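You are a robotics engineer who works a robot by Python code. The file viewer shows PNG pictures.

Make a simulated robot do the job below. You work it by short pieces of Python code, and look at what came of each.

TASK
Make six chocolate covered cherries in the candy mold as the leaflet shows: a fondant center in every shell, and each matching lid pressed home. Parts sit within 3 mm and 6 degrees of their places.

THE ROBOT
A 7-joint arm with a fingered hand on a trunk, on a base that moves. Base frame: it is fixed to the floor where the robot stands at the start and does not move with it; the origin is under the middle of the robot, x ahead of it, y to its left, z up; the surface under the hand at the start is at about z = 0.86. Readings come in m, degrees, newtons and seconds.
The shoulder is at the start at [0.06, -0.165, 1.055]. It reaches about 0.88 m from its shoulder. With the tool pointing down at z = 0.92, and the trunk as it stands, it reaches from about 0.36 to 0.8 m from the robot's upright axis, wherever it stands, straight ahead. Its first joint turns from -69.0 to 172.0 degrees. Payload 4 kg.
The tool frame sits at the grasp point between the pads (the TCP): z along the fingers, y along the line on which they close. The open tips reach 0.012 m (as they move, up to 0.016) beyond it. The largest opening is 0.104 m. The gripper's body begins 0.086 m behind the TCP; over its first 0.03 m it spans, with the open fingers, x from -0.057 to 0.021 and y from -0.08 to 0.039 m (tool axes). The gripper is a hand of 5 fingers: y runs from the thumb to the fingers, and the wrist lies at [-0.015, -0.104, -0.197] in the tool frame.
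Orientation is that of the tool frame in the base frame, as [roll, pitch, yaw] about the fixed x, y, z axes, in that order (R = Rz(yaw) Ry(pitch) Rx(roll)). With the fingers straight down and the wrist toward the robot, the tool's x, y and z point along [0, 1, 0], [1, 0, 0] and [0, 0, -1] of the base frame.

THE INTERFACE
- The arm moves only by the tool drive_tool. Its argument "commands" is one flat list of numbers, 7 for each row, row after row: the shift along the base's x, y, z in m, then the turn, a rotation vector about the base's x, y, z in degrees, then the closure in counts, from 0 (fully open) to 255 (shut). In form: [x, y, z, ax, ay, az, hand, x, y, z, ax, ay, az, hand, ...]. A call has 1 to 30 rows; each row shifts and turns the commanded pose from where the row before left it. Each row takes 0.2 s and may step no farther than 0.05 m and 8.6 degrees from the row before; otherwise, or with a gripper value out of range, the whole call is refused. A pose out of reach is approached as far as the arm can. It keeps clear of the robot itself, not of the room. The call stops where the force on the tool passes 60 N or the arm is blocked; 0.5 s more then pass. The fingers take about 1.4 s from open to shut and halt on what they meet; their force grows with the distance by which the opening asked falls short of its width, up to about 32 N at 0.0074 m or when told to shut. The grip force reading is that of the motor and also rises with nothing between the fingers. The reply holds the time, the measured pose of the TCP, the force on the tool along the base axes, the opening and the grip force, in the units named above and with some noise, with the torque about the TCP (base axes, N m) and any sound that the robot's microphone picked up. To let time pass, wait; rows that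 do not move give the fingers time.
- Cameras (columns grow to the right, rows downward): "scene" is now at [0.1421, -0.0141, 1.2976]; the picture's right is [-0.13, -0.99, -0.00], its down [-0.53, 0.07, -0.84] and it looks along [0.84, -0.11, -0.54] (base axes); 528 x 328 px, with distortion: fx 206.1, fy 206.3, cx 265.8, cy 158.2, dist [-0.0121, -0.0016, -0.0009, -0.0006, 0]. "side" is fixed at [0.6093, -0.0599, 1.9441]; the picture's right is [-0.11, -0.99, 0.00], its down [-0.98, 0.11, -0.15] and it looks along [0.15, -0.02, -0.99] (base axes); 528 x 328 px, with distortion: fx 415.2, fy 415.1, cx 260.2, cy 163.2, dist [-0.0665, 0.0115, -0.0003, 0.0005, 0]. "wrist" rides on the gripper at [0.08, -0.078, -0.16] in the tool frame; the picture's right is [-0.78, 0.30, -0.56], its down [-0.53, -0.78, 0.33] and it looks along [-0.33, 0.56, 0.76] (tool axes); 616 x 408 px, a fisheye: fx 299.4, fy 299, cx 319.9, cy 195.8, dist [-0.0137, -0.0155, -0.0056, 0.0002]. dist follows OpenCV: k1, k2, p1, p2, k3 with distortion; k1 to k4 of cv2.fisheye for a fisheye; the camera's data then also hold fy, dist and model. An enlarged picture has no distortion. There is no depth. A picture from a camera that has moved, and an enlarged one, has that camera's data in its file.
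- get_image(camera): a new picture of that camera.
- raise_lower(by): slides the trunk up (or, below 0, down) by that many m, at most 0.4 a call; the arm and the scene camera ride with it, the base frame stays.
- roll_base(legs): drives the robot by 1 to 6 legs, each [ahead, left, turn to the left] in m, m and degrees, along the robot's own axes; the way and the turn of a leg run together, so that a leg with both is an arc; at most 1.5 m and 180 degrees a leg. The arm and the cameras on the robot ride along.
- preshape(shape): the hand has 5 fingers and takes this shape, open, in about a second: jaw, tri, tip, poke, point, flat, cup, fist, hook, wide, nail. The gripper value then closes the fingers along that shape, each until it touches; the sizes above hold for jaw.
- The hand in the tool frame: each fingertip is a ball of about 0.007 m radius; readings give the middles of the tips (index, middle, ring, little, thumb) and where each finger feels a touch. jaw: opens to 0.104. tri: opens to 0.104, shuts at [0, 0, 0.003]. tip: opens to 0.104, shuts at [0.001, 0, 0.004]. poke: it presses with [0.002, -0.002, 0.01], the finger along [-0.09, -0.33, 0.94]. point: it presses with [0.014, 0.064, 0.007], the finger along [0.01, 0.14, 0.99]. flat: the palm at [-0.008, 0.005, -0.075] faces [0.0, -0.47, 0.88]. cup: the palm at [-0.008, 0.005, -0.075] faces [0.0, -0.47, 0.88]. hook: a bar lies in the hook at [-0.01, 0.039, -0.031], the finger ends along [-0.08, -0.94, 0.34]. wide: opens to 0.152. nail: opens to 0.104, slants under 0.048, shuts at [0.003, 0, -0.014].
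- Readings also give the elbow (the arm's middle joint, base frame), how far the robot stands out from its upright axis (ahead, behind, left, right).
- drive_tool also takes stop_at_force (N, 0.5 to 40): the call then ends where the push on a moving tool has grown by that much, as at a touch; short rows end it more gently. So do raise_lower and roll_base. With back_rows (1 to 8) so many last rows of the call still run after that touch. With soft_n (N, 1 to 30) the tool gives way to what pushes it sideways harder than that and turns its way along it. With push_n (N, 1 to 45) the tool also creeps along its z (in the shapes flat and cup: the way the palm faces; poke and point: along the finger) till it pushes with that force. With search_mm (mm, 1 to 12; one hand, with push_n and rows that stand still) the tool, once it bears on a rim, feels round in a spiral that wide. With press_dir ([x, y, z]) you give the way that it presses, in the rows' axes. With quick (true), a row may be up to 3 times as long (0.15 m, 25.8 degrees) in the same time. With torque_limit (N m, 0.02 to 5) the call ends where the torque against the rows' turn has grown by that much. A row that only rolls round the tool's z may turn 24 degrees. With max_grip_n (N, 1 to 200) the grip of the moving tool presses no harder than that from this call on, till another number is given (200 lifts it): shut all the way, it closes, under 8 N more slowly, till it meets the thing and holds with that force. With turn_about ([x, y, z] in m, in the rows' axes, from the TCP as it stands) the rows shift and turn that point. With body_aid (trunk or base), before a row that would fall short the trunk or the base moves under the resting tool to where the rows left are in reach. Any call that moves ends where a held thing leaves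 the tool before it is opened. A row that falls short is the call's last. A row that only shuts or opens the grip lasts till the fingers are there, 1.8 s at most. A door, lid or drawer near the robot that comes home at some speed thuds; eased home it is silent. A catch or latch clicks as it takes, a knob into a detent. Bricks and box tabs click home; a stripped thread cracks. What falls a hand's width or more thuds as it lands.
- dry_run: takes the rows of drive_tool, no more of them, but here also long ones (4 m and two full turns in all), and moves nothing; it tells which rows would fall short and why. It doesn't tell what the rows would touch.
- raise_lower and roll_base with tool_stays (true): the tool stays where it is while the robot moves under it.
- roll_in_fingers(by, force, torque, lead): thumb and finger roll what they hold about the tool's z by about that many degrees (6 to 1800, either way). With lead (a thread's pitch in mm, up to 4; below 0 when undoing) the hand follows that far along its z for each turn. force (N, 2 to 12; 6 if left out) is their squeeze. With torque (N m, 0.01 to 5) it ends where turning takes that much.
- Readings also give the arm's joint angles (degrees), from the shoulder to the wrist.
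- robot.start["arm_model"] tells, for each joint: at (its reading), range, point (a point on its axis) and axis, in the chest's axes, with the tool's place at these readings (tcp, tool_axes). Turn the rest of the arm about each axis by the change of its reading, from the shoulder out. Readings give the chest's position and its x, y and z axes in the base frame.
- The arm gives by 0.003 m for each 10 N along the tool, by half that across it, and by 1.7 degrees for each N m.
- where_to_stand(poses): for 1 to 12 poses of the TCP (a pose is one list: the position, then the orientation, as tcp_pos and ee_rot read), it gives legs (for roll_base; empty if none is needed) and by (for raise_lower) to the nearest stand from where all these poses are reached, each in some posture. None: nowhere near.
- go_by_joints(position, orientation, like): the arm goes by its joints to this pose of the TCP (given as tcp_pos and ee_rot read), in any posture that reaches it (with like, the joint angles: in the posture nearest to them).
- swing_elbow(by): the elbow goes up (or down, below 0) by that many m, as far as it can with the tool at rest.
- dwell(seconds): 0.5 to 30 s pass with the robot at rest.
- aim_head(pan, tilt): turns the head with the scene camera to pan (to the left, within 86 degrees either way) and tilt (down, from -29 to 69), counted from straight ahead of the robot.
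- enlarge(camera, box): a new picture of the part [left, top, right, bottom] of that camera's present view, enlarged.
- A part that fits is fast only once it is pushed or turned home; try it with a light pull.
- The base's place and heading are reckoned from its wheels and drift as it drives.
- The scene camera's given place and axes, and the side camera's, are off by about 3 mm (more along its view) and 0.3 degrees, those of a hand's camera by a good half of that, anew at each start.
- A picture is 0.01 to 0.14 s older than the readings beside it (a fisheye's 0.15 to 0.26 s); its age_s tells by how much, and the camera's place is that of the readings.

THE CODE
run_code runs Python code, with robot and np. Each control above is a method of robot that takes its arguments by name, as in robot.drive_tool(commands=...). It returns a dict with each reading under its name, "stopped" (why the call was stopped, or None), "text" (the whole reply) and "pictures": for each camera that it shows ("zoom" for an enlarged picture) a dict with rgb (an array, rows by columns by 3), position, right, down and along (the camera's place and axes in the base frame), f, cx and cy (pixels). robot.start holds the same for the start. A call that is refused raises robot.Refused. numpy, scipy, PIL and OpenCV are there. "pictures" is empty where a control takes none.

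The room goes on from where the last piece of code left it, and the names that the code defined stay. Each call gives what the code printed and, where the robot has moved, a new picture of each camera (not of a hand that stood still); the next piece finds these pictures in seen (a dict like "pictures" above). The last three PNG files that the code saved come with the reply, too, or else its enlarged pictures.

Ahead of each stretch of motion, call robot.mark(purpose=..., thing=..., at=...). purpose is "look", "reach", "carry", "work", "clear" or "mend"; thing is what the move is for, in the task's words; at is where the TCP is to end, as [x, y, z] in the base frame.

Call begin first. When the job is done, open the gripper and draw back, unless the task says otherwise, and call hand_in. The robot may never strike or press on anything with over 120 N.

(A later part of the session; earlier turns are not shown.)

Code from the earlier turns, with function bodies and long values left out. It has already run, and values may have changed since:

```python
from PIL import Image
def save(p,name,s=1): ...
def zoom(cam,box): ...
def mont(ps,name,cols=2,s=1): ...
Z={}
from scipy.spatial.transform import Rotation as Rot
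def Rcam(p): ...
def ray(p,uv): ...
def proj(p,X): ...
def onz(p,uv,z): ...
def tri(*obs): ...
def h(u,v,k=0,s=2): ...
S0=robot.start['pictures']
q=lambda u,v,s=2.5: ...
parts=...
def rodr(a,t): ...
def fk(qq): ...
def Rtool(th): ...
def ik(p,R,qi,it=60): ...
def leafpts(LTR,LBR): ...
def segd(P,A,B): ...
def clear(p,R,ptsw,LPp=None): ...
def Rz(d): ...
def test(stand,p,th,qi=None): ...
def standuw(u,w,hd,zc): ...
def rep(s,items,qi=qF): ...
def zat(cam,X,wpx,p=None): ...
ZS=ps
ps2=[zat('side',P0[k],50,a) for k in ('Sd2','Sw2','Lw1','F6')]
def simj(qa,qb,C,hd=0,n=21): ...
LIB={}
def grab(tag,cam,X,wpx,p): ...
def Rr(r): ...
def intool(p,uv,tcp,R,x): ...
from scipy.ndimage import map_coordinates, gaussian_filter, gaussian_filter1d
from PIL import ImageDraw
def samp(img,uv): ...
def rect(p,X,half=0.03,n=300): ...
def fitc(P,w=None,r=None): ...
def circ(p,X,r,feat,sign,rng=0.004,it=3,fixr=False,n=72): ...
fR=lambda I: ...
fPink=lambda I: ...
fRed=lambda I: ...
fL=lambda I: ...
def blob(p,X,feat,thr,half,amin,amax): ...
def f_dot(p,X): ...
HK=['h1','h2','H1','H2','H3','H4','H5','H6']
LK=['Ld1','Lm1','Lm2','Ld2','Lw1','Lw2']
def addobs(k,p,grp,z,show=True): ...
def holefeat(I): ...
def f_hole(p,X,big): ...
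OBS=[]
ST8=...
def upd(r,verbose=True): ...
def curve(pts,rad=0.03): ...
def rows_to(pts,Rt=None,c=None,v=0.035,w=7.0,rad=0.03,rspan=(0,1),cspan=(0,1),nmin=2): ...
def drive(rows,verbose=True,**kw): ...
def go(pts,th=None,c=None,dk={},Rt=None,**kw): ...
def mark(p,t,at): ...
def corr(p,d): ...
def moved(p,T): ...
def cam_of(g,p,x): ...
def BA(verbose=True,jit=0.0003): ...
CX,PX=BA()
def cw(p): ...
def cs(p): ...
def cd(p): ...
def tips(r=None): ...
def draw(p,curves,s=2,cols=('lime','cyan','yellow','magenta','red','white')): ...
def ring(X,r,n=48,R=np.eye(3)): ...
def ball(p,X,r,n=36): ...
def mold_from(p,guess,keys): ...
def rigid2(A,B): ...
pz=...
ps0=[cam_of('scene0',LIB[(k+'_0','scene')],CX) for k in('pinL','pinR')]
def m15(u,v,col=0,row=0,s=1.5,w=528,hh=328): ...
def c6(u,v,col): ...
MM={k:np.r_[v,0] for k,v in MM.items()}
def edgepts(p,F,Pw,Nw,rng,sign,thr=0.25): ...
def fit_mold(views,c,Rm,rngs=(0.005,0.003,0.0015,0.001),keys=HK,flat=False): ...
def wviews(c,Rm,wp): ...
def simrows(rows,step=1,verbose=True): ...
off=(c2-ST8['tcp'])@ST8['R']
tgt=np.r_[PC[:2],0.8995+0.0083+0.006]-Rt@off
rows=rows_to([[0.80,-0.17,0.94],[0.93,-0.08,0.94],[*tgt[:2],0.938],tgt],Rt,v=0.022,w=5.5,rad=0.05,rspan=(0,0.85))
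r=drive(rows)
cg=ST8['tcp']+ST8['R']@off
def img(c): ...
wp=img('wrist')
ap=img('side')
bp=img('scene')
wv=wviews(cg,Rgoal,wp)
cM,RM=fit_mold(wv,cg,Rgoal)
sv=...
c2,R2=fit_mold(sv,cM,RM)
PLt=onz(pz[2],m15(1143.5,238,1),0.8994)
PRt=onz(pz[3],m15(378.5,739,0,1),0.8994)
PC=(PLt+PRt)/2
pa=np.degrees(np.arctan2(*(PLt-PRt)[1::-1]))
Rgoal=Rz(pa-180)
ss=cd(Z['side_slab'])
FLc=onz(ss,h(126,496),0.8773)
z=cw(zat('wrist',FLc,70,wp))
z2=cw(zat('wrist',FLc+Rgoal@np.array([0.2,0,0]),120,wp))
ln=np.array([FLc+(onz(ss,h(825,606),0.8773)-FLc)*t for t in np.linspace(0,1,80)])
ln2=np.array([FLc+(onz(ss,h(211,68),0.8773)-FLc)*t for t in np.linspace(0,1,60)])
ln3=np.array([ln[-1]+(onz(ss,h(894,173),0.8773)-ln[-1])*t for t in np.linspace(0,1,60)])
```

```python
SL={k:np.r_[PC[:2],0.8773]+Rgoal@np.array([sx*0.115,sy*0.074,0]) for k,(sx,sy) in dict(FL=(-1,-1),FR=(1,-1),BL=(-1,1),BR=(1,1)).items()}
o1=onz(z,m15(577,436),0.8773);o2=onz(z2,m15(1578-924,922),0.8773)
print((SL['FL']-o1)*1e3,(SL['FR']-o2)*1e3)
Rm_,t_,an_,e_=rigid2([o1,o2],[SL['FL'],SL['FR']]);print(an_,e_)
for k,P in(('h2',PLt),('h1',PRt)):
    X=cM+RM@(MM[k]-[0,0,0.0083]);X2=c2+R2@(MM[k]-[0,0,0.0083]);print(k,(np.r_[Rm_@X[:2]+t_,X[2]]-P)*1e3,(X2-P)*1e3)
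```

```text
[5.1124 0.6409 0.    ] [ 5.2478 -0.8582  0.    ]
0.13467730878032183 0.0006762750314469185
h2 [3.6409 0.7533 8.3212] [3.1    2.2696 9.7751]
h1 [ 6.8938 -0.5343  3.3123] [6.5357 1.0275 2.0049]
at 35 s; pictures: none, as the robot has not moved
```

```python
dR=Rz(-0.97)@rodr(RM[:,1],np.radians(-1.7))
cc=(cM+np.array([0.005,0.001,0])+c2)/2
newc=cc+np.array([-0.00505,-0.00105,-0.0035]);tg=newc+dR@(ST8['tcp']-cc)
r=go([tg],Rt=dR@ST8['R'],nmin=3)
wp=img('wrist');ap=img('side');bp=img('scene')
wv=wviews(newc-[0.005,0.001,0],Rgoal,wp);cM,RM=fit_mold(wv,newc-[0.005,0.001,0],Rgoal)
sv=[cd(zat('side',newc+Rgoal@np.array([d,0,0]),70,ap)) for d in(-0.07,0.07)]+[cs(zat('scene',newc+Rgoal@np.array([0.08,0,0]),40,bp))];c2,R2=fit_mold(sv,newc,Rgoal)
for k,P in(('h2',PLt),('h1',PRt)):
    X=cM+RM@(MM[k]-[0,0,0.0083]);X2=c2+R2@(MM[k]-[0,0,0.0083]);print(k,(np.r_[Rm_@X[:2]+t_,X[2]]-P)*1e3,(X2-P)*1e3)
z3=cw(zat('wrist',cM+RM@MM['h2'],50,wp))
mont([zat('side',c2+R2@MM['h1']-[0.006,0.003,0],25,ap),draw(z3,[ring(cM+RM@MM['h2']-[0,0,d],0.0025,16) for d in(0.0105,)],1)],'b.png',2,1.5)
```

```text
t 36.5 tcp [0.9784, -0.0048, 0.9163] rot [-179.9, 2.3, 73.7] F [-0.2, -0.3, -2.8] gap 0.0642 gf 8.1 q [84.9, 43.7, -68.9, 70.9, 52.3, -80.7, 45.0] el [0.5925, -0.1242, 1.035] STOP: None
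   > touch: [[0.0083, 0.0313, 0.0045], [-0.0094, 0.0306, 0.0039], -, -, [0.0005, -0.0389, 0.0025]]
   > joints allow a turn about the tool's z of: [70.0, -80.0]
mold [0.9517 0.0029 0.9093] [  -0.1328   -0.1723 -106.7452] inl 238 296
mold [0.9569 0.0042 0.9092] [  -0.1404    0.2565 -106.9909] inl 206 281
h2 [ 2.2773 -0.0048  1.3202] [2.8878 1.1066 1.9846]
h1 [-0.6422  0.3736  1.9075] [-1.2724  1.8607  1.1104]
at 36 s; pictures: scene, wrist, side, b.png
```

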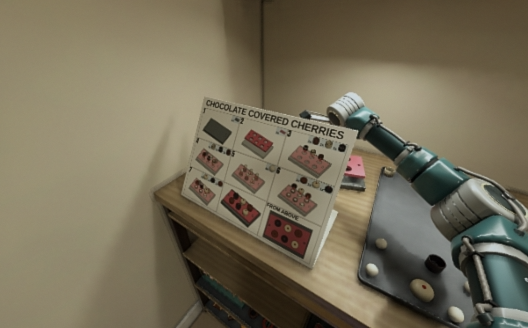

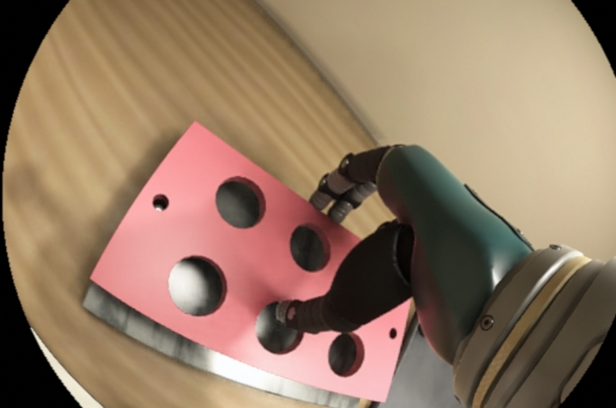

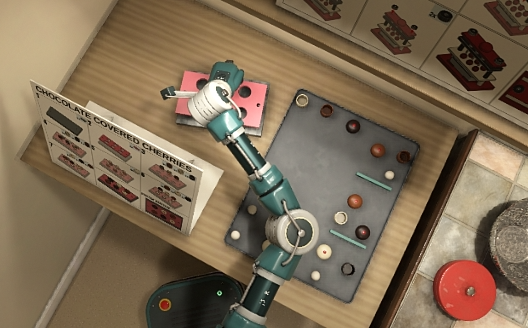

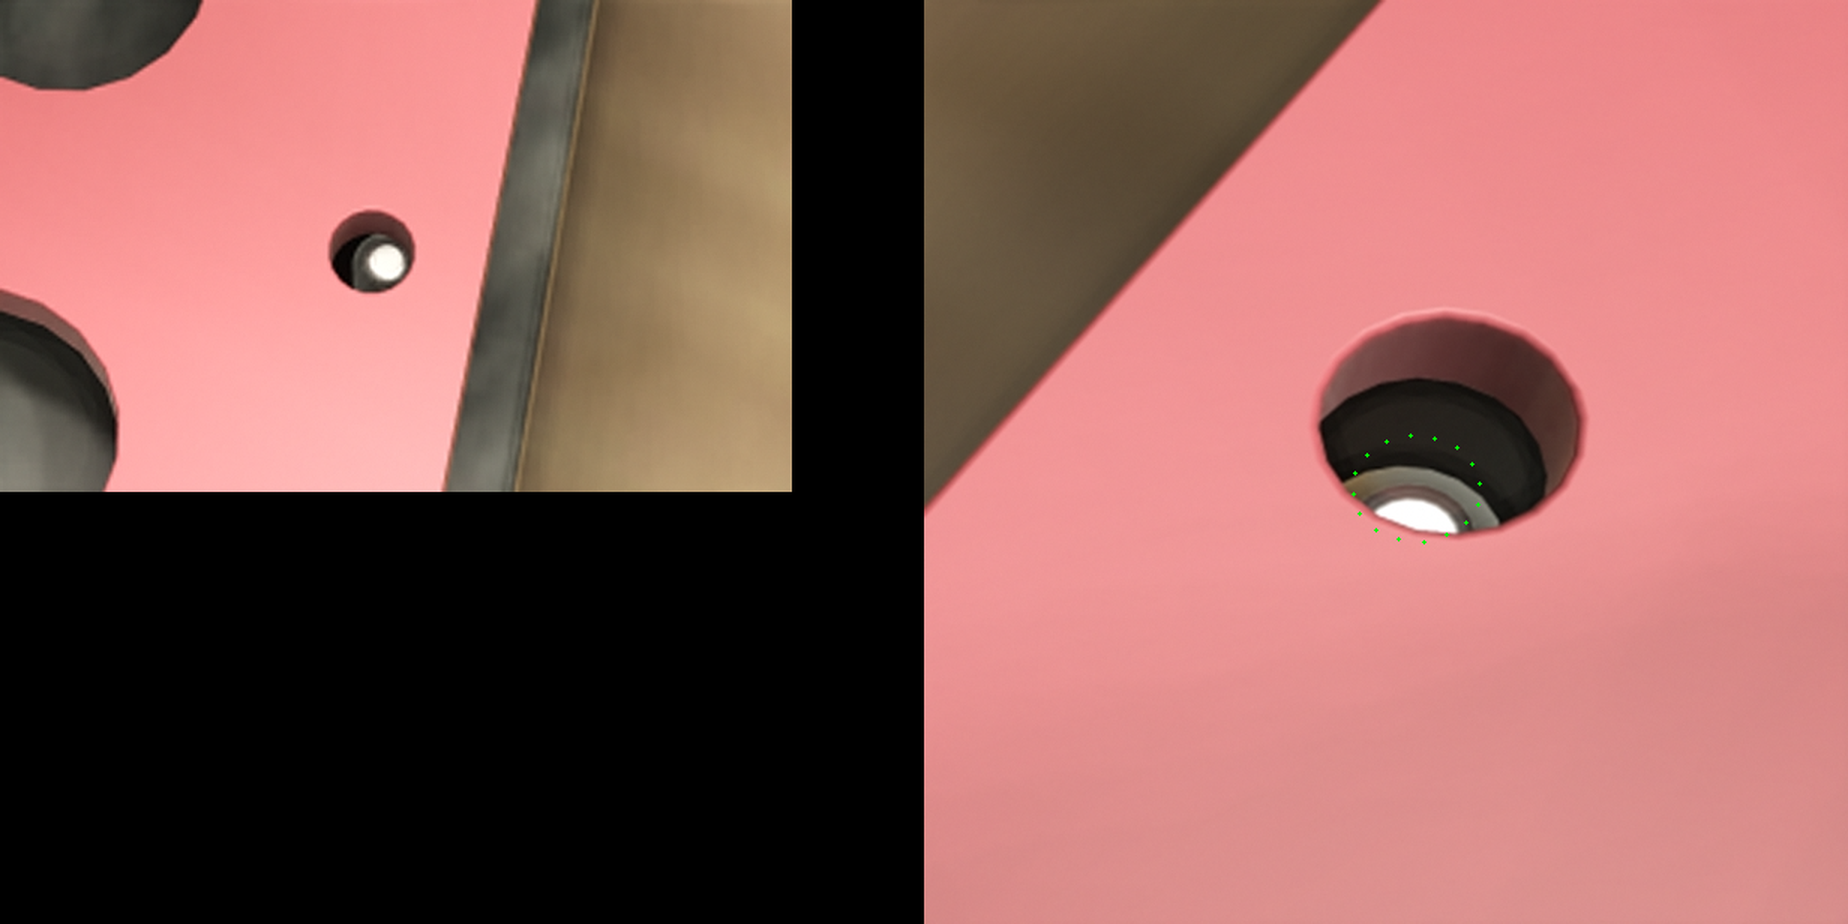

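```python
def moldcheck(newc):
    global cM,RM,c2,R2
    wp=img('wrist');ap=img('side');bp=img('scene')
    wv=wviews(newc-[0.005,0.001,0],Rgoal,wp);cM,RM=fit_mold(wv,newc-[0.005,0.001,0],Rgoal)
    sv=[cd(zat('side',newc+Rgoal@np.array([d,0,0]),70,ap)) for d in(-0.07,0.07)]+[cs(zat('scene',newc+Rgoal@np.array([0.08,0,0]),40,bp))];c2,R2=fit_mold(sv,newc,Rgoal)
    for k,P in(('h2',PLt),('h1',PRt)):
        X=cM+RM@(MM[k]-[0,0,0.0083]);X2=c2+R2@(MM[k]-[0,0,0.0083]);print(k,(np.r_[Rm_@X[:2]+t_,X[2]]-P)*1e3,(X2-P)*1e3)
    z3=cw(zat('wrist',cM+RM@MM['h2'],50,wp))
    mont([zat('side',c2+R2@MM['h1']-[0.006,0.003,0],25,ap),draw(z3,[ring(cM+RM@MM['h2']-[0,0,d],0.0025,16) for d in(0.009,)],1)],'b.png',2,1.5)
dR=Rz(0.85);cc=c2.copy();newc=cc+np.array([-0.0008,-0.0012,-0.0004]);tg=newc+dR@(ST8['tcp']-cc)
r=go([tg],Rt=dR@ST8['R'],nmin=2);moldcheck(newc)
```

```text
t 37.2 tcp [0.9776, -0.0055, 0.915] rot [-179.8, 2.4, 74.6] F [0.2, 0.2, -2.2] gap 0.0641 gf 8.0 q [84.7, 44.1, -68.8, 71.3, 52.7, -80.4, 44.2] el [0.5927, -0.1244, 1.0371] STOP: None
   > touch: [[0.0094, 0.0315, 0.0048], [-0.0086, 0.031, 0.004], -, -, [0.0012, -0.0381, 0.0036]]
   > joints allow a turn about the tool's z of: [80.0, -80.0]
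mold [0.9497 0.0013 0.9099] [  -0.2474    0.0152 -105.6101] inl 238 293
mold [0.9555 0.0025 0.909 ] [  -0.1227    0.0247 -105.6012] inl 209 310
h2 [-1.6555 -1.0702  2.2468] [-0.7967  0.0609  1.3514]
h1 [-0.8577 -1.7617  2.1951] [-0.4119 -0.5157  1.2673]
at 37 s; pictures: scene, wrist, side, b.png
```

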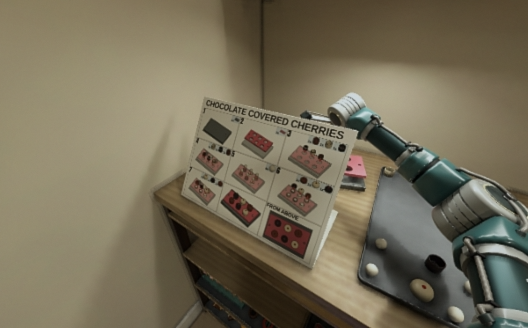

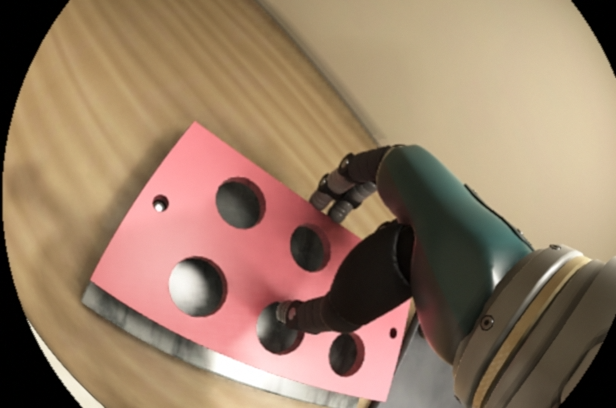

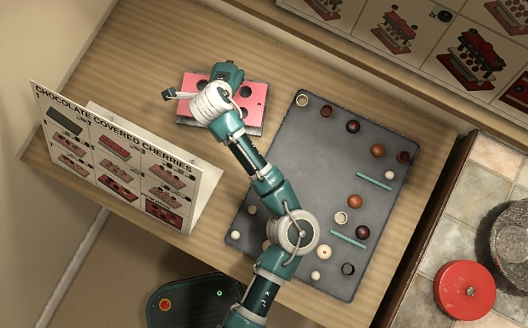

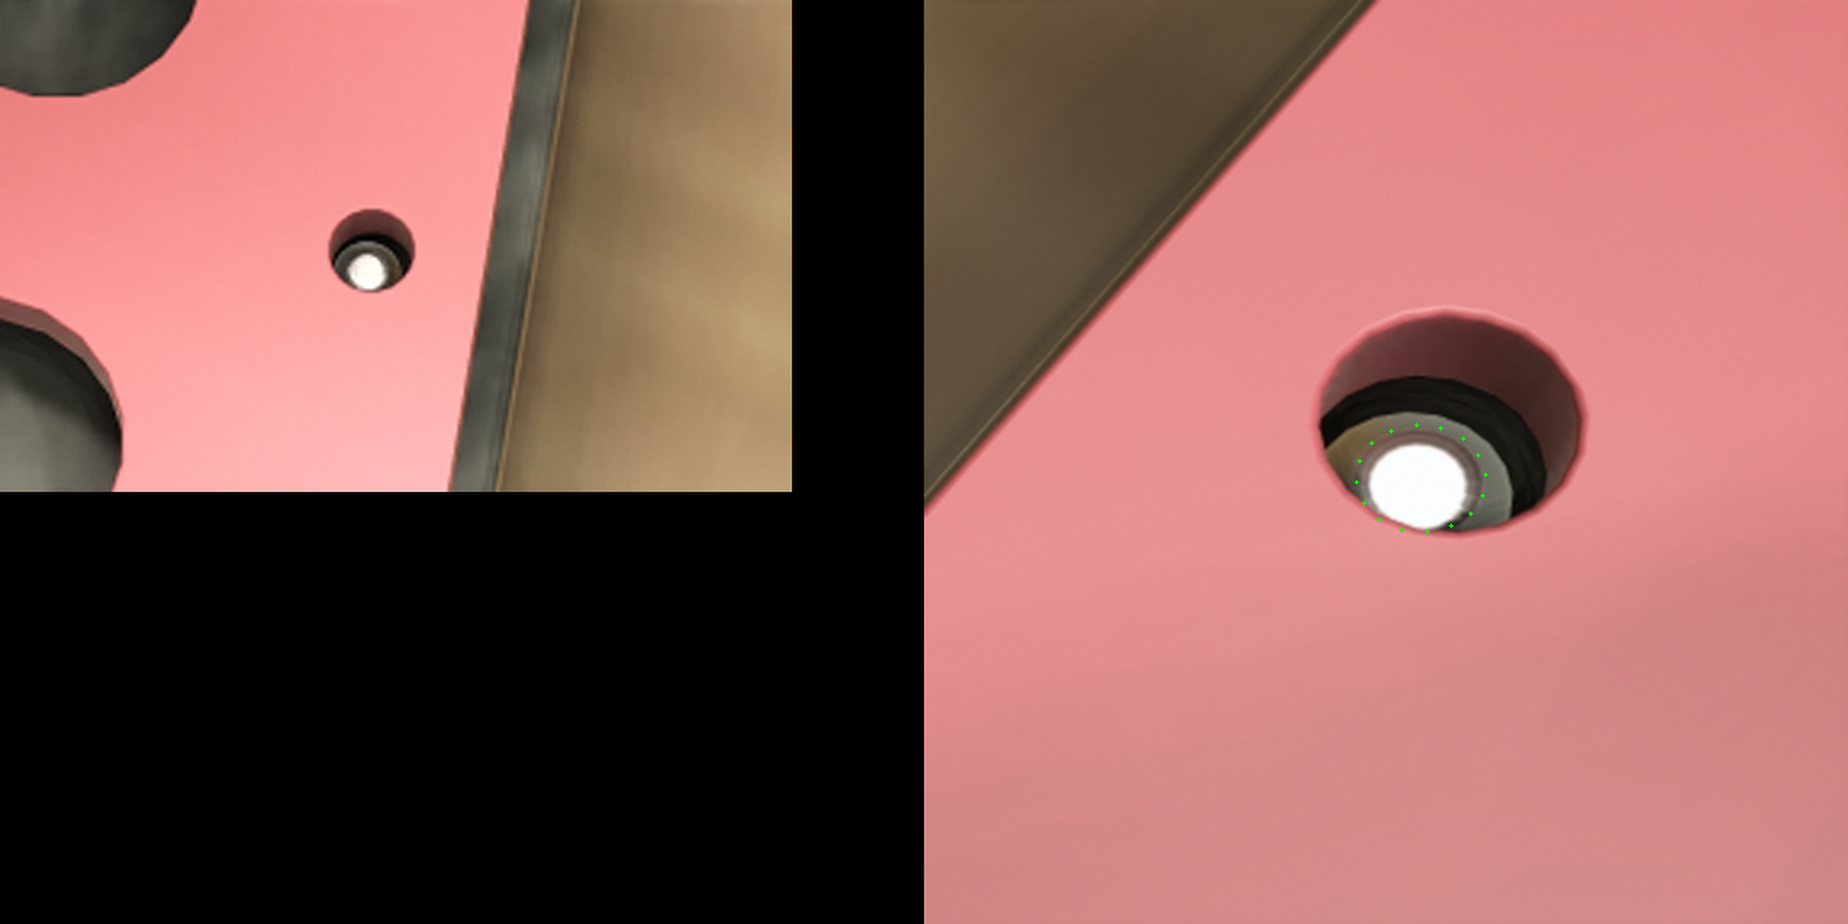

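```python
r=drive([[0.0002,0,-0.002,0,0,0,255]]+[[0,0,-0.003,0,0,0,255]]*9,stop_at_force=5.0)
newc=c2+(ST8['tcp']-tg);moldcheck(newc)
```

```text
t 39.9 tcp [0.9771, -0.0043, 0.8926] rot [179.8, 2.2, 74.6] F [0.6, 1.2, -0.7] gap 0.0637 gf 7.9 q [82.1, 44.5, -68.7, 72.2, 51.4, -78.2, 45.6] el [0.5937, -0.1254, 1.0287] STOP: stopped in row 10: the force on the tool changed by as much as was asked; the commanded pose now lies on the row's line, as far along as the tool got
   > touch: [[0.0089, 0.0313, 0.0044], [-0.0082, 0.0321, 0.0066], -, -, [-0.0001, -0.0391, 0.0032]]
   > joints allow a turn about the tool's z of: [80.0, -80.0]
   > stopped in row 10: the force on the tool changed by as much as was asked; the commanded pose now lies on the row's line, as far along as the tool got
mold [0.95   0.0013 0.887 ] [   0.1385    0.1983 -105.6466] inl 220 276
mold [0.9558 0.003  0.8862] [   0.207     0.311  -105.4986] inl 196 294
h2 [ -1.2174  -1.0462 -20.391 ] [ -0.6788   0.6236 -20.9492]
h1 [ -0.5393  -1.7032 -21.0667] [  0.0436  -0.0439 -22.0092]
at 40 s; pictures: scene, wrist, side, b.png
```

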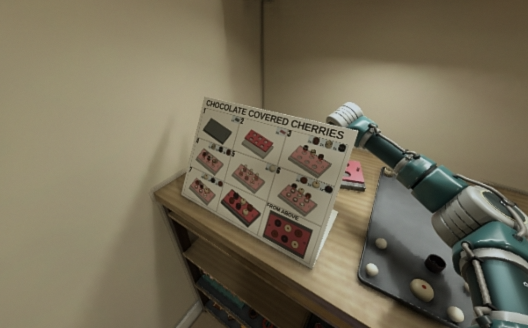

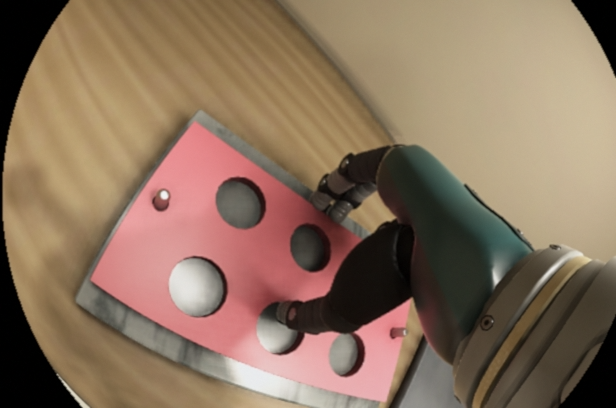

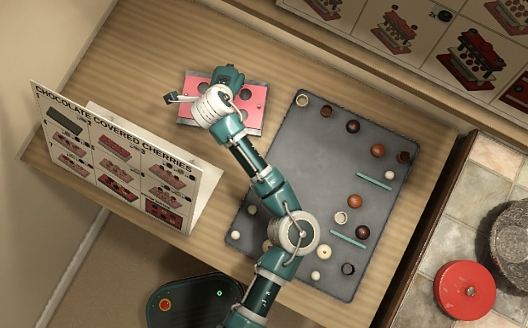

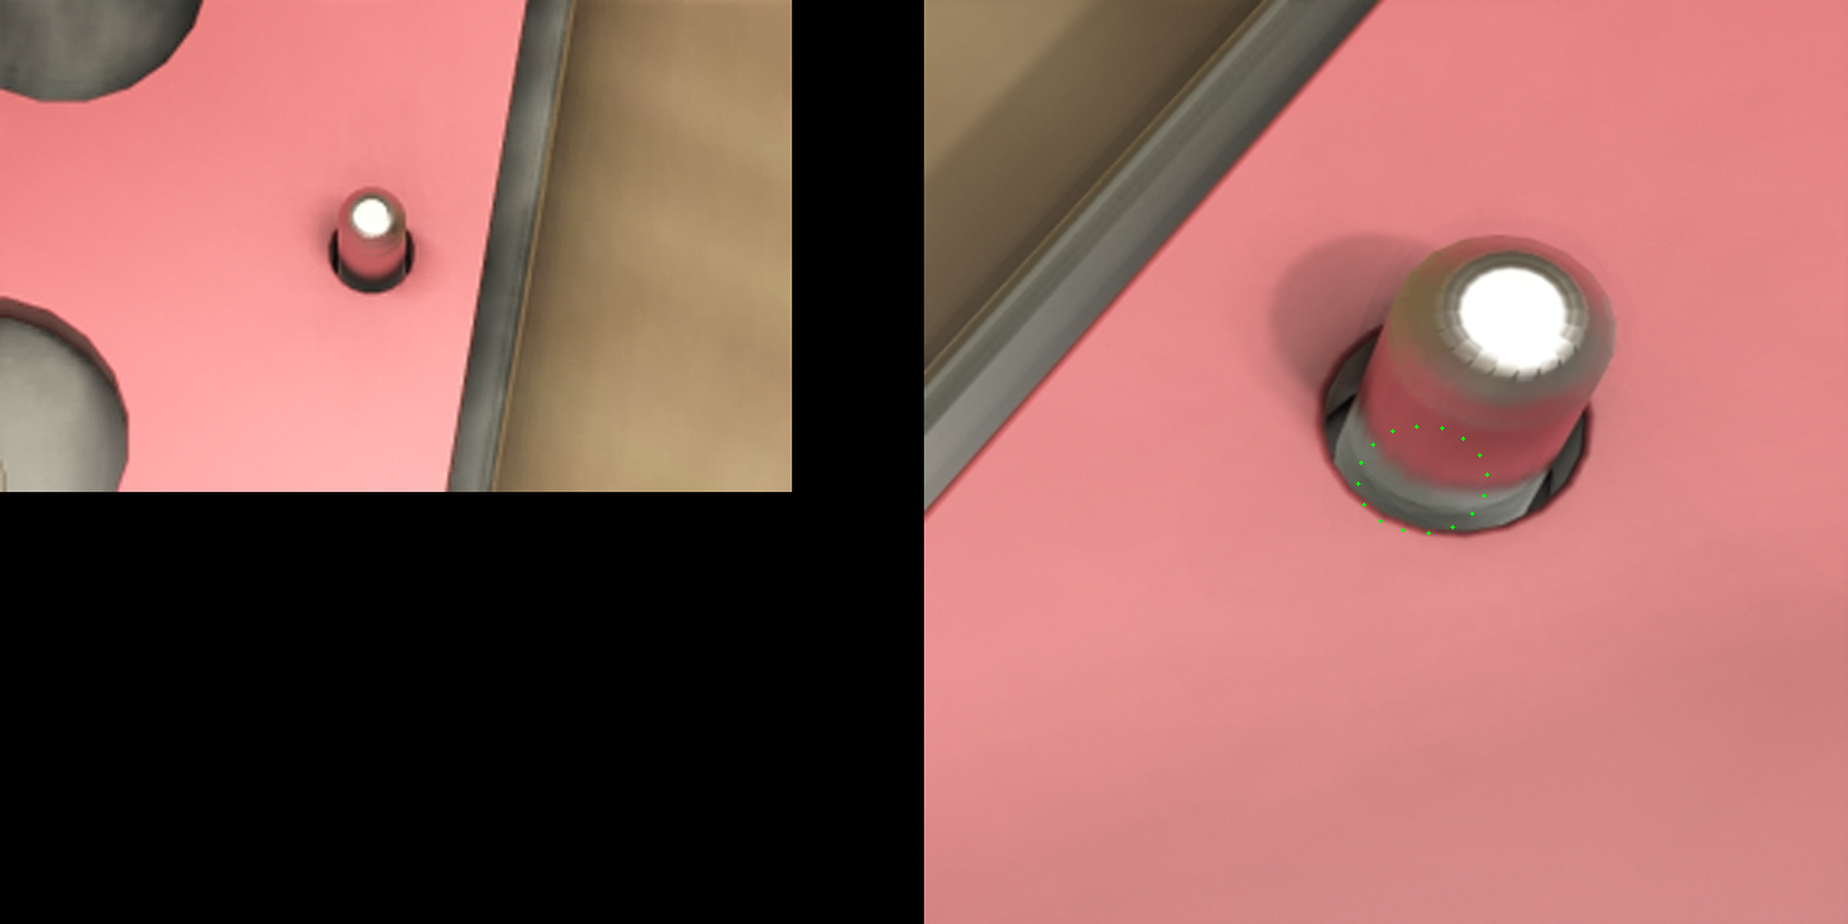

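```python
wp=img('wrist');ap=img('side');bp=img('scene')
MC2=c2.copy();MR2=Rz(Rot.from_matrix(R2).as_euler('xyz',degrees=True)[2]);MC2[2]=0.8857
for k in ('H1','H2','H3','H5','H6'):
    for cam,pp,g,f_,cc_,RR,wpx in(('wrist',wp,'wrist5',cw,cM,RM,130),('side',ap,'side',cd,c2,R2,60)):
        X=cc_+RR@MM[k];z=zat(cam,X,wpx,pp);o=circ(f_(z),X,0.01683,fPink,1,0.001)
        if o: 
            print(k,g,o['X'],round(o['r']*1e3,2),o['inl'])
            if o['inl']>0.6: OBS.append(('m'+k,g,z,o['uv']))
for k,z,uv,g in(('pinL',pz[2],m15(1143.5,238,1),'side'),('pinL',ps0[0],c6(326,189,0),'scene0'),('pinR',pz[3],m15(378.5,739,0,1),'side')): pass
CXold=CX.copy();PXold=dict(PX)
CX,PX=BA(jit=0.0005)
for k,v in PX.items(): print(k,v,(v-PXold[k])*1e3 if k in PXold else (v-(MC2+MR2@MM[k[1:]]))*1e3)
```

```text
H1 wrist5 [ 0.9629 -0.0602  0.8868] 16.83 0.3611111111111111
H1 side [ 0.9688 -0.0592  0.886 ] 16.96 1.0
H2 wrist5 [ 0.9067 -0.0452  0.8867] 16.92 0.8888888888888888
H2 side [ 0.9125 -0.0432  0.8858] 17.02 0.6527777777777778
H3 wrist5 [ 0.978  -0.0065  0.887 ] 16.9 0.8611111111111112
H3 side [ 0.9826 -0.0042  0.8863] 17.92 0.1527777777777778
H5 wrist5 [0.9932 0.0476 0.8872] 16.9 1.0
H5 side [0.9988 0.0493 0.8866] 17.02 0.6805555555555556
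H6 wrist5 [0.9372 0.0634 0.8871] 17.02 1.0
H6 side [0.9423 0.0644 0.8864] 16.51 0.2777777777777778
side [ 0.0984 -0.5671  2.4902] [0.0575 0.1005 0.2196]
scene [-2.7666  1.5852 -4.4564] [-0.2785 -0.0586 -0.3281]
wrist [-0.7722 -1.0389 -2.5406] [-0.0268 -0.2394 -0.006 ]
T [2.316  4.3175] 0.043908255915366796
side 0.06 
scene0 0.06 [-0.0174  0.0075 -0.0471]
scene1 0.06 [-0.0371  0.0659  0.0334]
wrist2 0.05 [-0.4638 -0.7095 -0.4787]
wrist3 0.03 [0.3236 0.5692 0.4525]
wrist5 0.01 [0.1502 0.0155 0.0548]
H1 [ 0.8146 -0.1896  0.8716] [-2.7631  2.1494  2.8976]
H2 [ 0.79   -0.242   0.8717] [-2.5697  2.4412  2.8747]
H3 [ 0.764  -0.1658  0.8717] [-2.4577  1.9432  2.8521]
H4 [ 0.7392 -0.2182  0.8717] [-2.2599  2.2192  2.8238]
H5 [ 0.7133 -0.142   0.8717] [-2.1741  1.7496  2.8248]
H6 [ 0.6886 -0.1944  0.8718] [-1.9725  2.0141  2.7859]
Ld1 [ 0.8514 -0.3333  0.8806] [-2.8481  3.0571  2.6914]
Ld2 [ 0.5723 -0.3167  0.881 ] [-1.1565  2.5608  2.6232]
Lm1 [ 0.7796 -0.3894  0.8803] [-2.3513  3.3033  2.763 ]
Lm2 [ 0.6532 -0.3085  0.8806] [-1.645   2.6318  2.6853]
Lw1 [ 0.5358 -0.2112  0.8808] [-1.0793  1.9098  2.6384]
Lw2 [ 0.5637 -0.0745  0.8808] [-1.3743  1.2076  2.7385]
h1 [ 0.8394 -0.2333  0.8716] [-2.9117  2.4638  2.9297]
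h2 [ 0.6638 -0.1507  0.872 ] [-1.8656  1.7407  2.7841]
mH2 [ 0.9088 -0.0419  0.8892] [-3.808   1.6537  3.531 ]
mH5 [0.9945 0.0501 0.8896] [-4.4208  0.5413  3.9351]
at 40 s; pictures: 285_zoom.png, 286_zoom.png, 287_zoom.png
```

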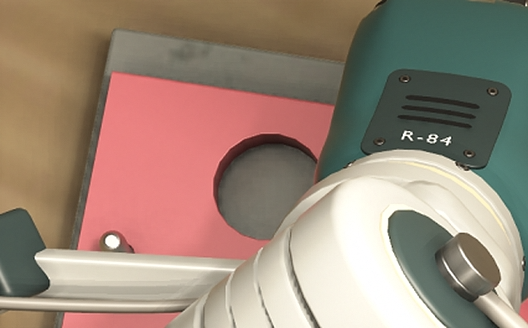

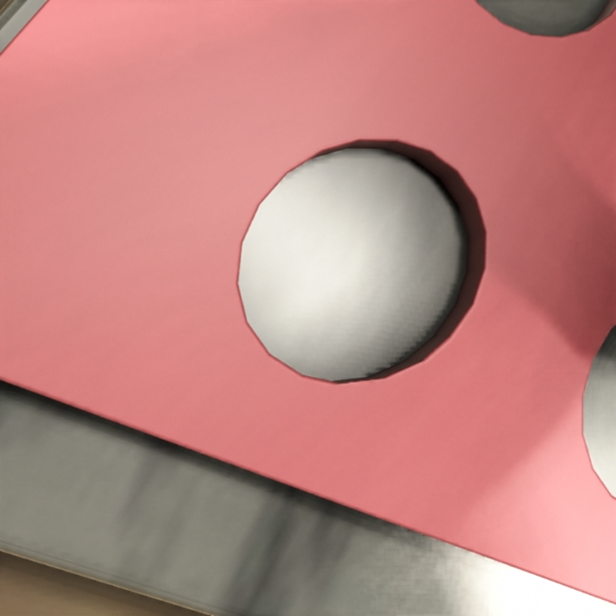

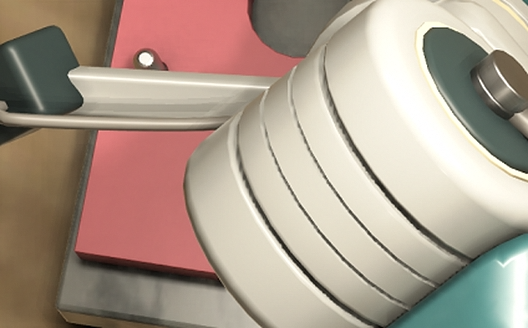

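```python
from scipy.spatial import ConvexHull
sc=0.0970/0.09763
MM={k:v*sc for k,v in MM.items()};RH=0.01683*sc;Rh=0.00482*sc;ZT=0.8635
AN=np.linspace(0,2*np.pi,64,endpoint=False)
def revolve(prof): return np.array([[r*np.cos(a_),r*np.sin(a_),z] for r,z in prof for a_ in AN])
def arc(rc,zc,rx,rz,a0,a1,n=5): return [(rc+rx*np.cos(t),zc+rz*np.sin(t)) for t in np.radians(np.linspace(a0,a1,n))]
def prof_shell(d): R_,H_,Rb,fb=d; return arc(Rb-fb,fb,fb,fb,-90,0,3)+arc(R_-0.001,H_-0.001,0.001,0.001,0,90,4)
def prof_lid(d):
    R_,H_,h0,n=d;t=np.radians(np.linspace(0,88,12));e=2/(n*1000)
    return [(R_-0.0005,0),(R_,0.0005)]+[(R_*np.cos(x)**e,h0+(H_-h0)*np.sin(x)**e) for x in t]
def pin(p,X):
    c=(X-p['position'])@Rcam(p);return np.c_[p['f']*c[:,0]/c[:,2]+p['cx'],p['f']*c[:,1]/c[:,2]+p['cy']]
def hull(p,V):
    uv=pin(p,V);H_=ConvexHull(uv);return uv[H_.vertices],H_.equations
def outline(p,V,n=120):
    poly,eq=hull(p,V);P=np.r_[poly,poly[:1]];s=np.r_[0,np.cumsum(np.linalg.norm(np.diff(P,axis=0),axis=1))];t=np.linspace(0,s[-1],n,endpoint=False)
    Q=np.c_[np.interp(t,s,P[:,0]),np.interp(t,s,P[:,1])];N=eq[(Q@eq[:,:2].T+eq[:,2]).argmax(1),:2];return Q,N
def edges2(F,Q,N,rng,mask=None):
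    m=41;rr=np.linspace(-rng,rng,m);uv=Q[:,None]+N[:,None]*rr[None,:,None];H_,Wd=F.shape[:2]
    ok=((uv[...,0]>1)&(uv[...,0]<Wd-2)&(uv[...,1]>1)&(uv[...,1]<H_-2)).all(1)
    if mask is not None: ok&=samp(mask.astype(float),Q)<0.5
    g=np.linalg.norm(gaussian_filter1d(samp(F,uv),1.0,axis=1,order=1),axis=-1)/(rr[1]-rr[0])
    j=g.argmax(1);ok&=(j>0)&(j<m-1);j=np.clip(j,1,m-2);i=np.arange(len(Q));gm=g[i,j]
    den=g[i,j-1]-2*gm+g[i,j+1];off=np.clip(0.5*(g[i,j-1]-g[i,j+1])/np.where(np.abs(den)<1e-9,-1e-9,den),-1,1)
    ok&=gm>0.035
    return Q+N*(rr[j]+off*(rr[1]-rr[0]))[:,None],ok
def featc(p):
    I=gaussian_filter(p['rgb'].astype(float),(0.9,0.9,0));L=np.log(I+8)
    return np.dstack([L.mean(2)*0.7,3*(L[...,0]-L[...,1]),3*(L[...,1]-L[...,2])])
def silfit(views,model,x0,sig,rngs=(0.004,0.002,0.001,0.0006),masks=None,xp=None):
    """model(x)-> list of vertex sets, one for each view; x in m / rad; sig: prior"""
    Fs=[featc(p) for p in views];x=np.array(x0,float);xp=x.copy() if xp is None else np.array(xp,float);sig=np.array(sig,float);masks=masks or [None]*len(views)
    for rng in rngs:
        Es=[];S=[]
        for p,F,V,mk in zip(views,Fs,model(x),masks):
            s_=p['f']/((V.mean(0)-p['position'])@p['along']);Q,N=outline(p,V);E,ok=edges2(F,Q,N,max(rng*s_,2.0),mk);Es.append(E[ok]);S.append(s_)
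        def f(y):
            out=[]
            for p,V,E,s_ in zip(views,model(y),Es,S):
                eq=hull(p,V)[1];out.append((E@eq[:,:2].T+eq[:,2]).max(1)/s_*1e3 if len(E) else np.zeros(0))
            return np.concatenate(out)
        fs=max(0.12,rng*200)
        for it in range(5):
            r0=f(x);J=np.array([(f(x+np.eye(len(x))[i]*2e-5)-r0)/2e-5 for i in range(len(x))]).T
            w=1/(1+(r0/fs)**2)/0.4**2
            x=x+np.linalg.solve((J.T*w)@J+np.diag(1/sig**2),-(J.T*w)@r0-(x-xp)/sig**2)
        r0=f(x)
    return x,dict(n=len(r0),inl=int((np.abs(r0)<0.25).sum()),E=Es)
def drawsil(p,V,E=None,s=1):
    im=Image.fromarray(p['rgb']).resize((int(p['rgb'].shape[1]*s),int(p['rgb'].shape[0]*s)),Image.LANCZOS);d=ImageDraw.Draw(im)
    for Vv in (V if isinstance(V,list) else [V]):
        for u,v in (outline(p,Vv,90)[0]+.5)*s-.5: d.ellipse([u-.7,v-.7,u+.7,v+.7],fill='lime')
    if E is not None:
        for u,v in (E+.5)*s-.5: d.point([u,v],fill='red')
    return np.array(im)
vs=[cd(ps2[0]),cam_of('scene0',ZS[0],CX),cd(ps2[1]),cam_of('scene0',ZS[1],CX)]
g1=onz(vs[0],m15(400,257),0.875);g2=onz(vs[2],m15(1187,253,1),0.875)
def mod(x):
    V=revolve(prof_shell(x[4:8]));return [V+[x[0],x[1],x[8]]]*2+[V+[x[2],x[3],x[8]]]*2
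x,inf=silfit(vs,mod,[*g1[:2],*g2[:2],0.016,0.023,0.016,0.001,ZT],[.01]*4+[.002,.004,.002,.001,.002]);print(x*1e3,inf['n'],inf['inl'])
mont([drawsil(p,V,E,1.5) for p,V,E in zip(vs,mod(x),inf['E'])],'a.png',2)
DS=x[4:8]
vs=[cd(ps2[2]),cam_of('scene0',ZS[2],CX),cs(LIB[('Lw2_1','scene')]),cw(LIB[('Lw2_3','wrist')]),cd(LIB[('Lw2_0','side')])]
def mod(x):
    V=revolve(prof_lid(x[4:8]));return [V+[x[0],x[1],x[8]]]*2+[V+[x[2],x[3],x[8]]]*3
x,inf=silfit(vs,mod,[*PX['Lw1'][:2],*PX['Lw2'][:2],0.0193,0.0165,0.006,0.0025,ZT],[.002]*4+[.002,.004,.004,.001,.002],rngs=(0.003,0.002,0.001,0.0006));print(x*1e3,inf['n'],inf['inl'])
mont([drawsil(p,V,E,1) for p,V,E in zip(vs,mod(x),inf['E'])],'b.png',3);DL=x[4:8]
```

```text
[ 485.8838 -265.1533  615.6152 -263.6557   13.9851   23.5743   15.8053    0.9968  863.2781] 477 310
[ 535.5592 -211.4449  563.5956  -74.5067   18.9093   19.2011    7.1701    2.2735  863.0199] 600 457
at 40 s; pictures: a.png, b.png
```

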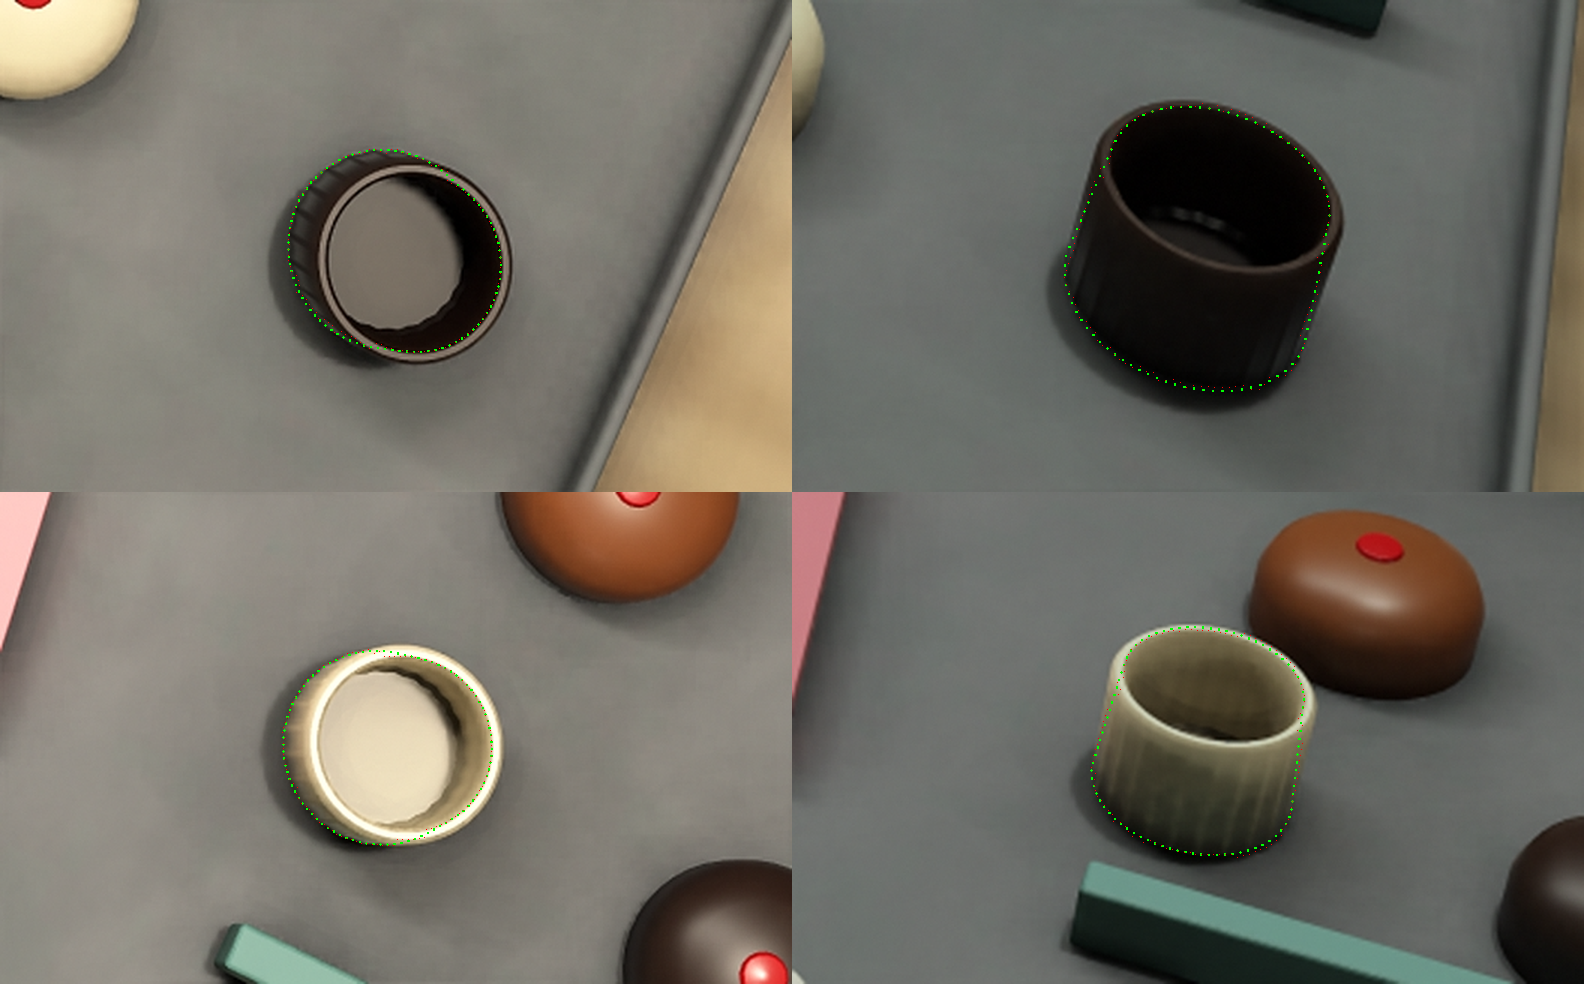

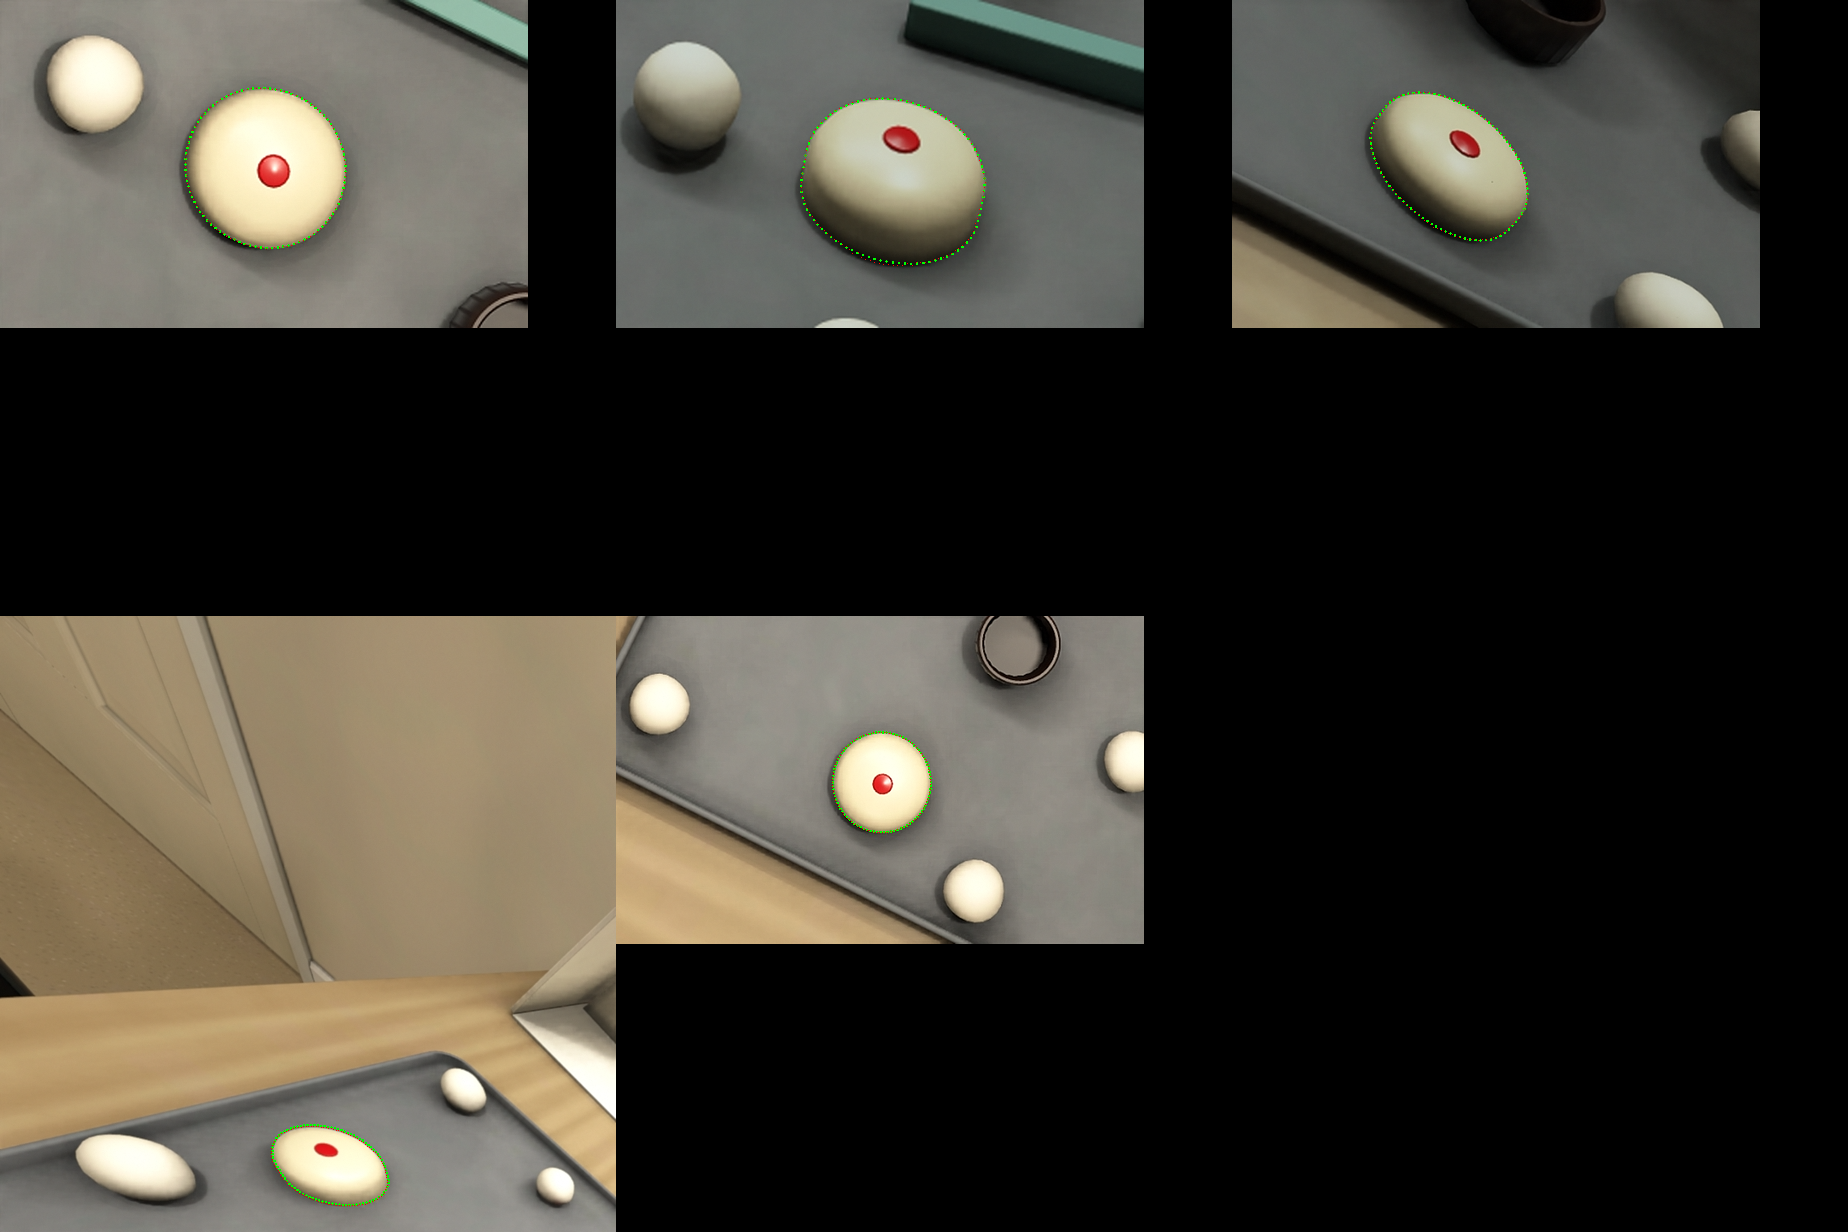

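```python
def ridge(p,X,r,rng=0.004,it=3,fixr=False,n=72):
    F=np.log(gaussian_filter(p['rgb'].astype(float).mean(2),0.6)+8);X=np.array(X,float);H_,Wd=F.shape
    an=np.linspace(0,2*np.pi,n,endpoint=False);D=np.c_[np.cos(an),np.sin(an)]
    for k in range(it):
        rr=np.linspace(r-rng-0.002,r+rng+0.002,101);dr=rr[1]-rr[0]
        P=X[:2]+D[:,None,:]*rr[None,:,None]
        uv=proj(p,np.c_[P.reshape(-1,2),np.full(n*101,X[2])]).reshape(n,101,2)
        g=-gaussian_filter1d(samp(F,uv),0.0006/dr,axis=1,order=2);g[:,np.abs(rr-r)>rng]=-9
        j=g.argmax(1);gm=g[np.arange(n),j];ok=gm>0.2*np.percentile(gm,80)
        c,r2,res=fitc((X[:2]+D*rr[j][:,None])[ok],r=r if fixr else None);X[:2]=c;r=r2;rng=max(rng*0.5,0.001)
    return dict(X=X,r=r,inl=float((np.abs(res)<0.3).sum()/n),uv=proj(p,X))
POS={}
for k in('Sd1','Sd2','Sw1','Sw2','Sm1','Sm2'):
    p=cd(LIB[(k+'_0','side')]);g=onz(cd(S0['side']),q(*parts[k]),0.882);g[2]=0.887
    o=ridge(p,g,0.0149,fixr=True);o=ridge(p,o['X'],0.0149,0.001)
    p2=cam_of('scene0',LIB[(k+'_0','scene')],CX);o2=ridge(p2,o['X'],0.0149,0.002,fixr=True)
    X,e=tri((p,o['uv']),(p2,o2['uv']));print(k,o['X'],round(o['r']*1e3,2),o['inl'],o2['inl'],X,e);POS[k]=o['X']
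for k in LK: POS[k]=PX[k]
def sph(r): return revolve([(r*np.cos(t),r*np.sin(t)) for t in np.radians(np.linspace(-88,88,15))])
for k in['F%d'%i for i in range(1,7)]:
    p=cd(LIB[(k+'_0','side')]);p2=cam_of('scene0',LIB[(k+'_0','scene')],CX);g=onz(cd(S0['side']),q(*parts[k]),0.876)
    x,inf=silfit([p,p2],lambda x:[sph(x[3])+x[:3]]*2,[*g,0.0117],[.005,.005,.002,.001],rngs=(0.003,0.0015,0.0008));POS[k]=x[:3];print(k,x*1e3,inf['n'],inf['inl'])
```

```text
Sd1 [ 0.6105 -0.1324  0.887 ] 14.63 1.0 0.4722222222222222 [ 0.6105 -0.1324  0.8865] [0.1, 0.1]
Sd2 [ 0.4862 -0.2648  0.887 ] 14.65 1.0 0.6805555555555556 [ 0.4862 -0.265   0.8867] [0.1, 0.1]
Sw1 [ 0.9333 -0.2054  0.887 ] 14.75 0.9444444444444444 0.4861111111111111 [ 0.9337 -0.2057  0.8857] [0.1, 0.1]
Sw2 [ 0.6157 -0.2632  0.887 ] 14.82 1.0 0.5694444444444444 [ 0.6157 -0.2635  0.8859] [0.1, 0.1]
Sm1 [ 0.8994 -0.2671  0.887 ] 14.65 1.0 0.5138888888888888 [ 0.8996 -0.2674  0.8862] [0.1, 0.1]
Sm2 [ 0.7531 -0.4513  0.887 ] 14.65 0.9583333333333334 0.5694444444444444 [ 0.7534 -0.4516  0.8856] [0.2, 0.2]
F1 [ 710.687  -407.3338  873.9146   11.8195] 240 153
F2 [662.8667 -41.8957 874.4021  11.7269] 240 190
F3 [603.0086   7.7373 874.5251  11.7012] 240 185
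F4 [ 519.3597 -104.5165  874.3623   11.7666] 240 182
F5 [ 560.8013 -171.9279  874.323    11.7013] 240 171
F6 [ 479.975  -181.3868  874.3675   11.6997] 240 193
at 40 s; pictures: none, as the robot has not moved
```

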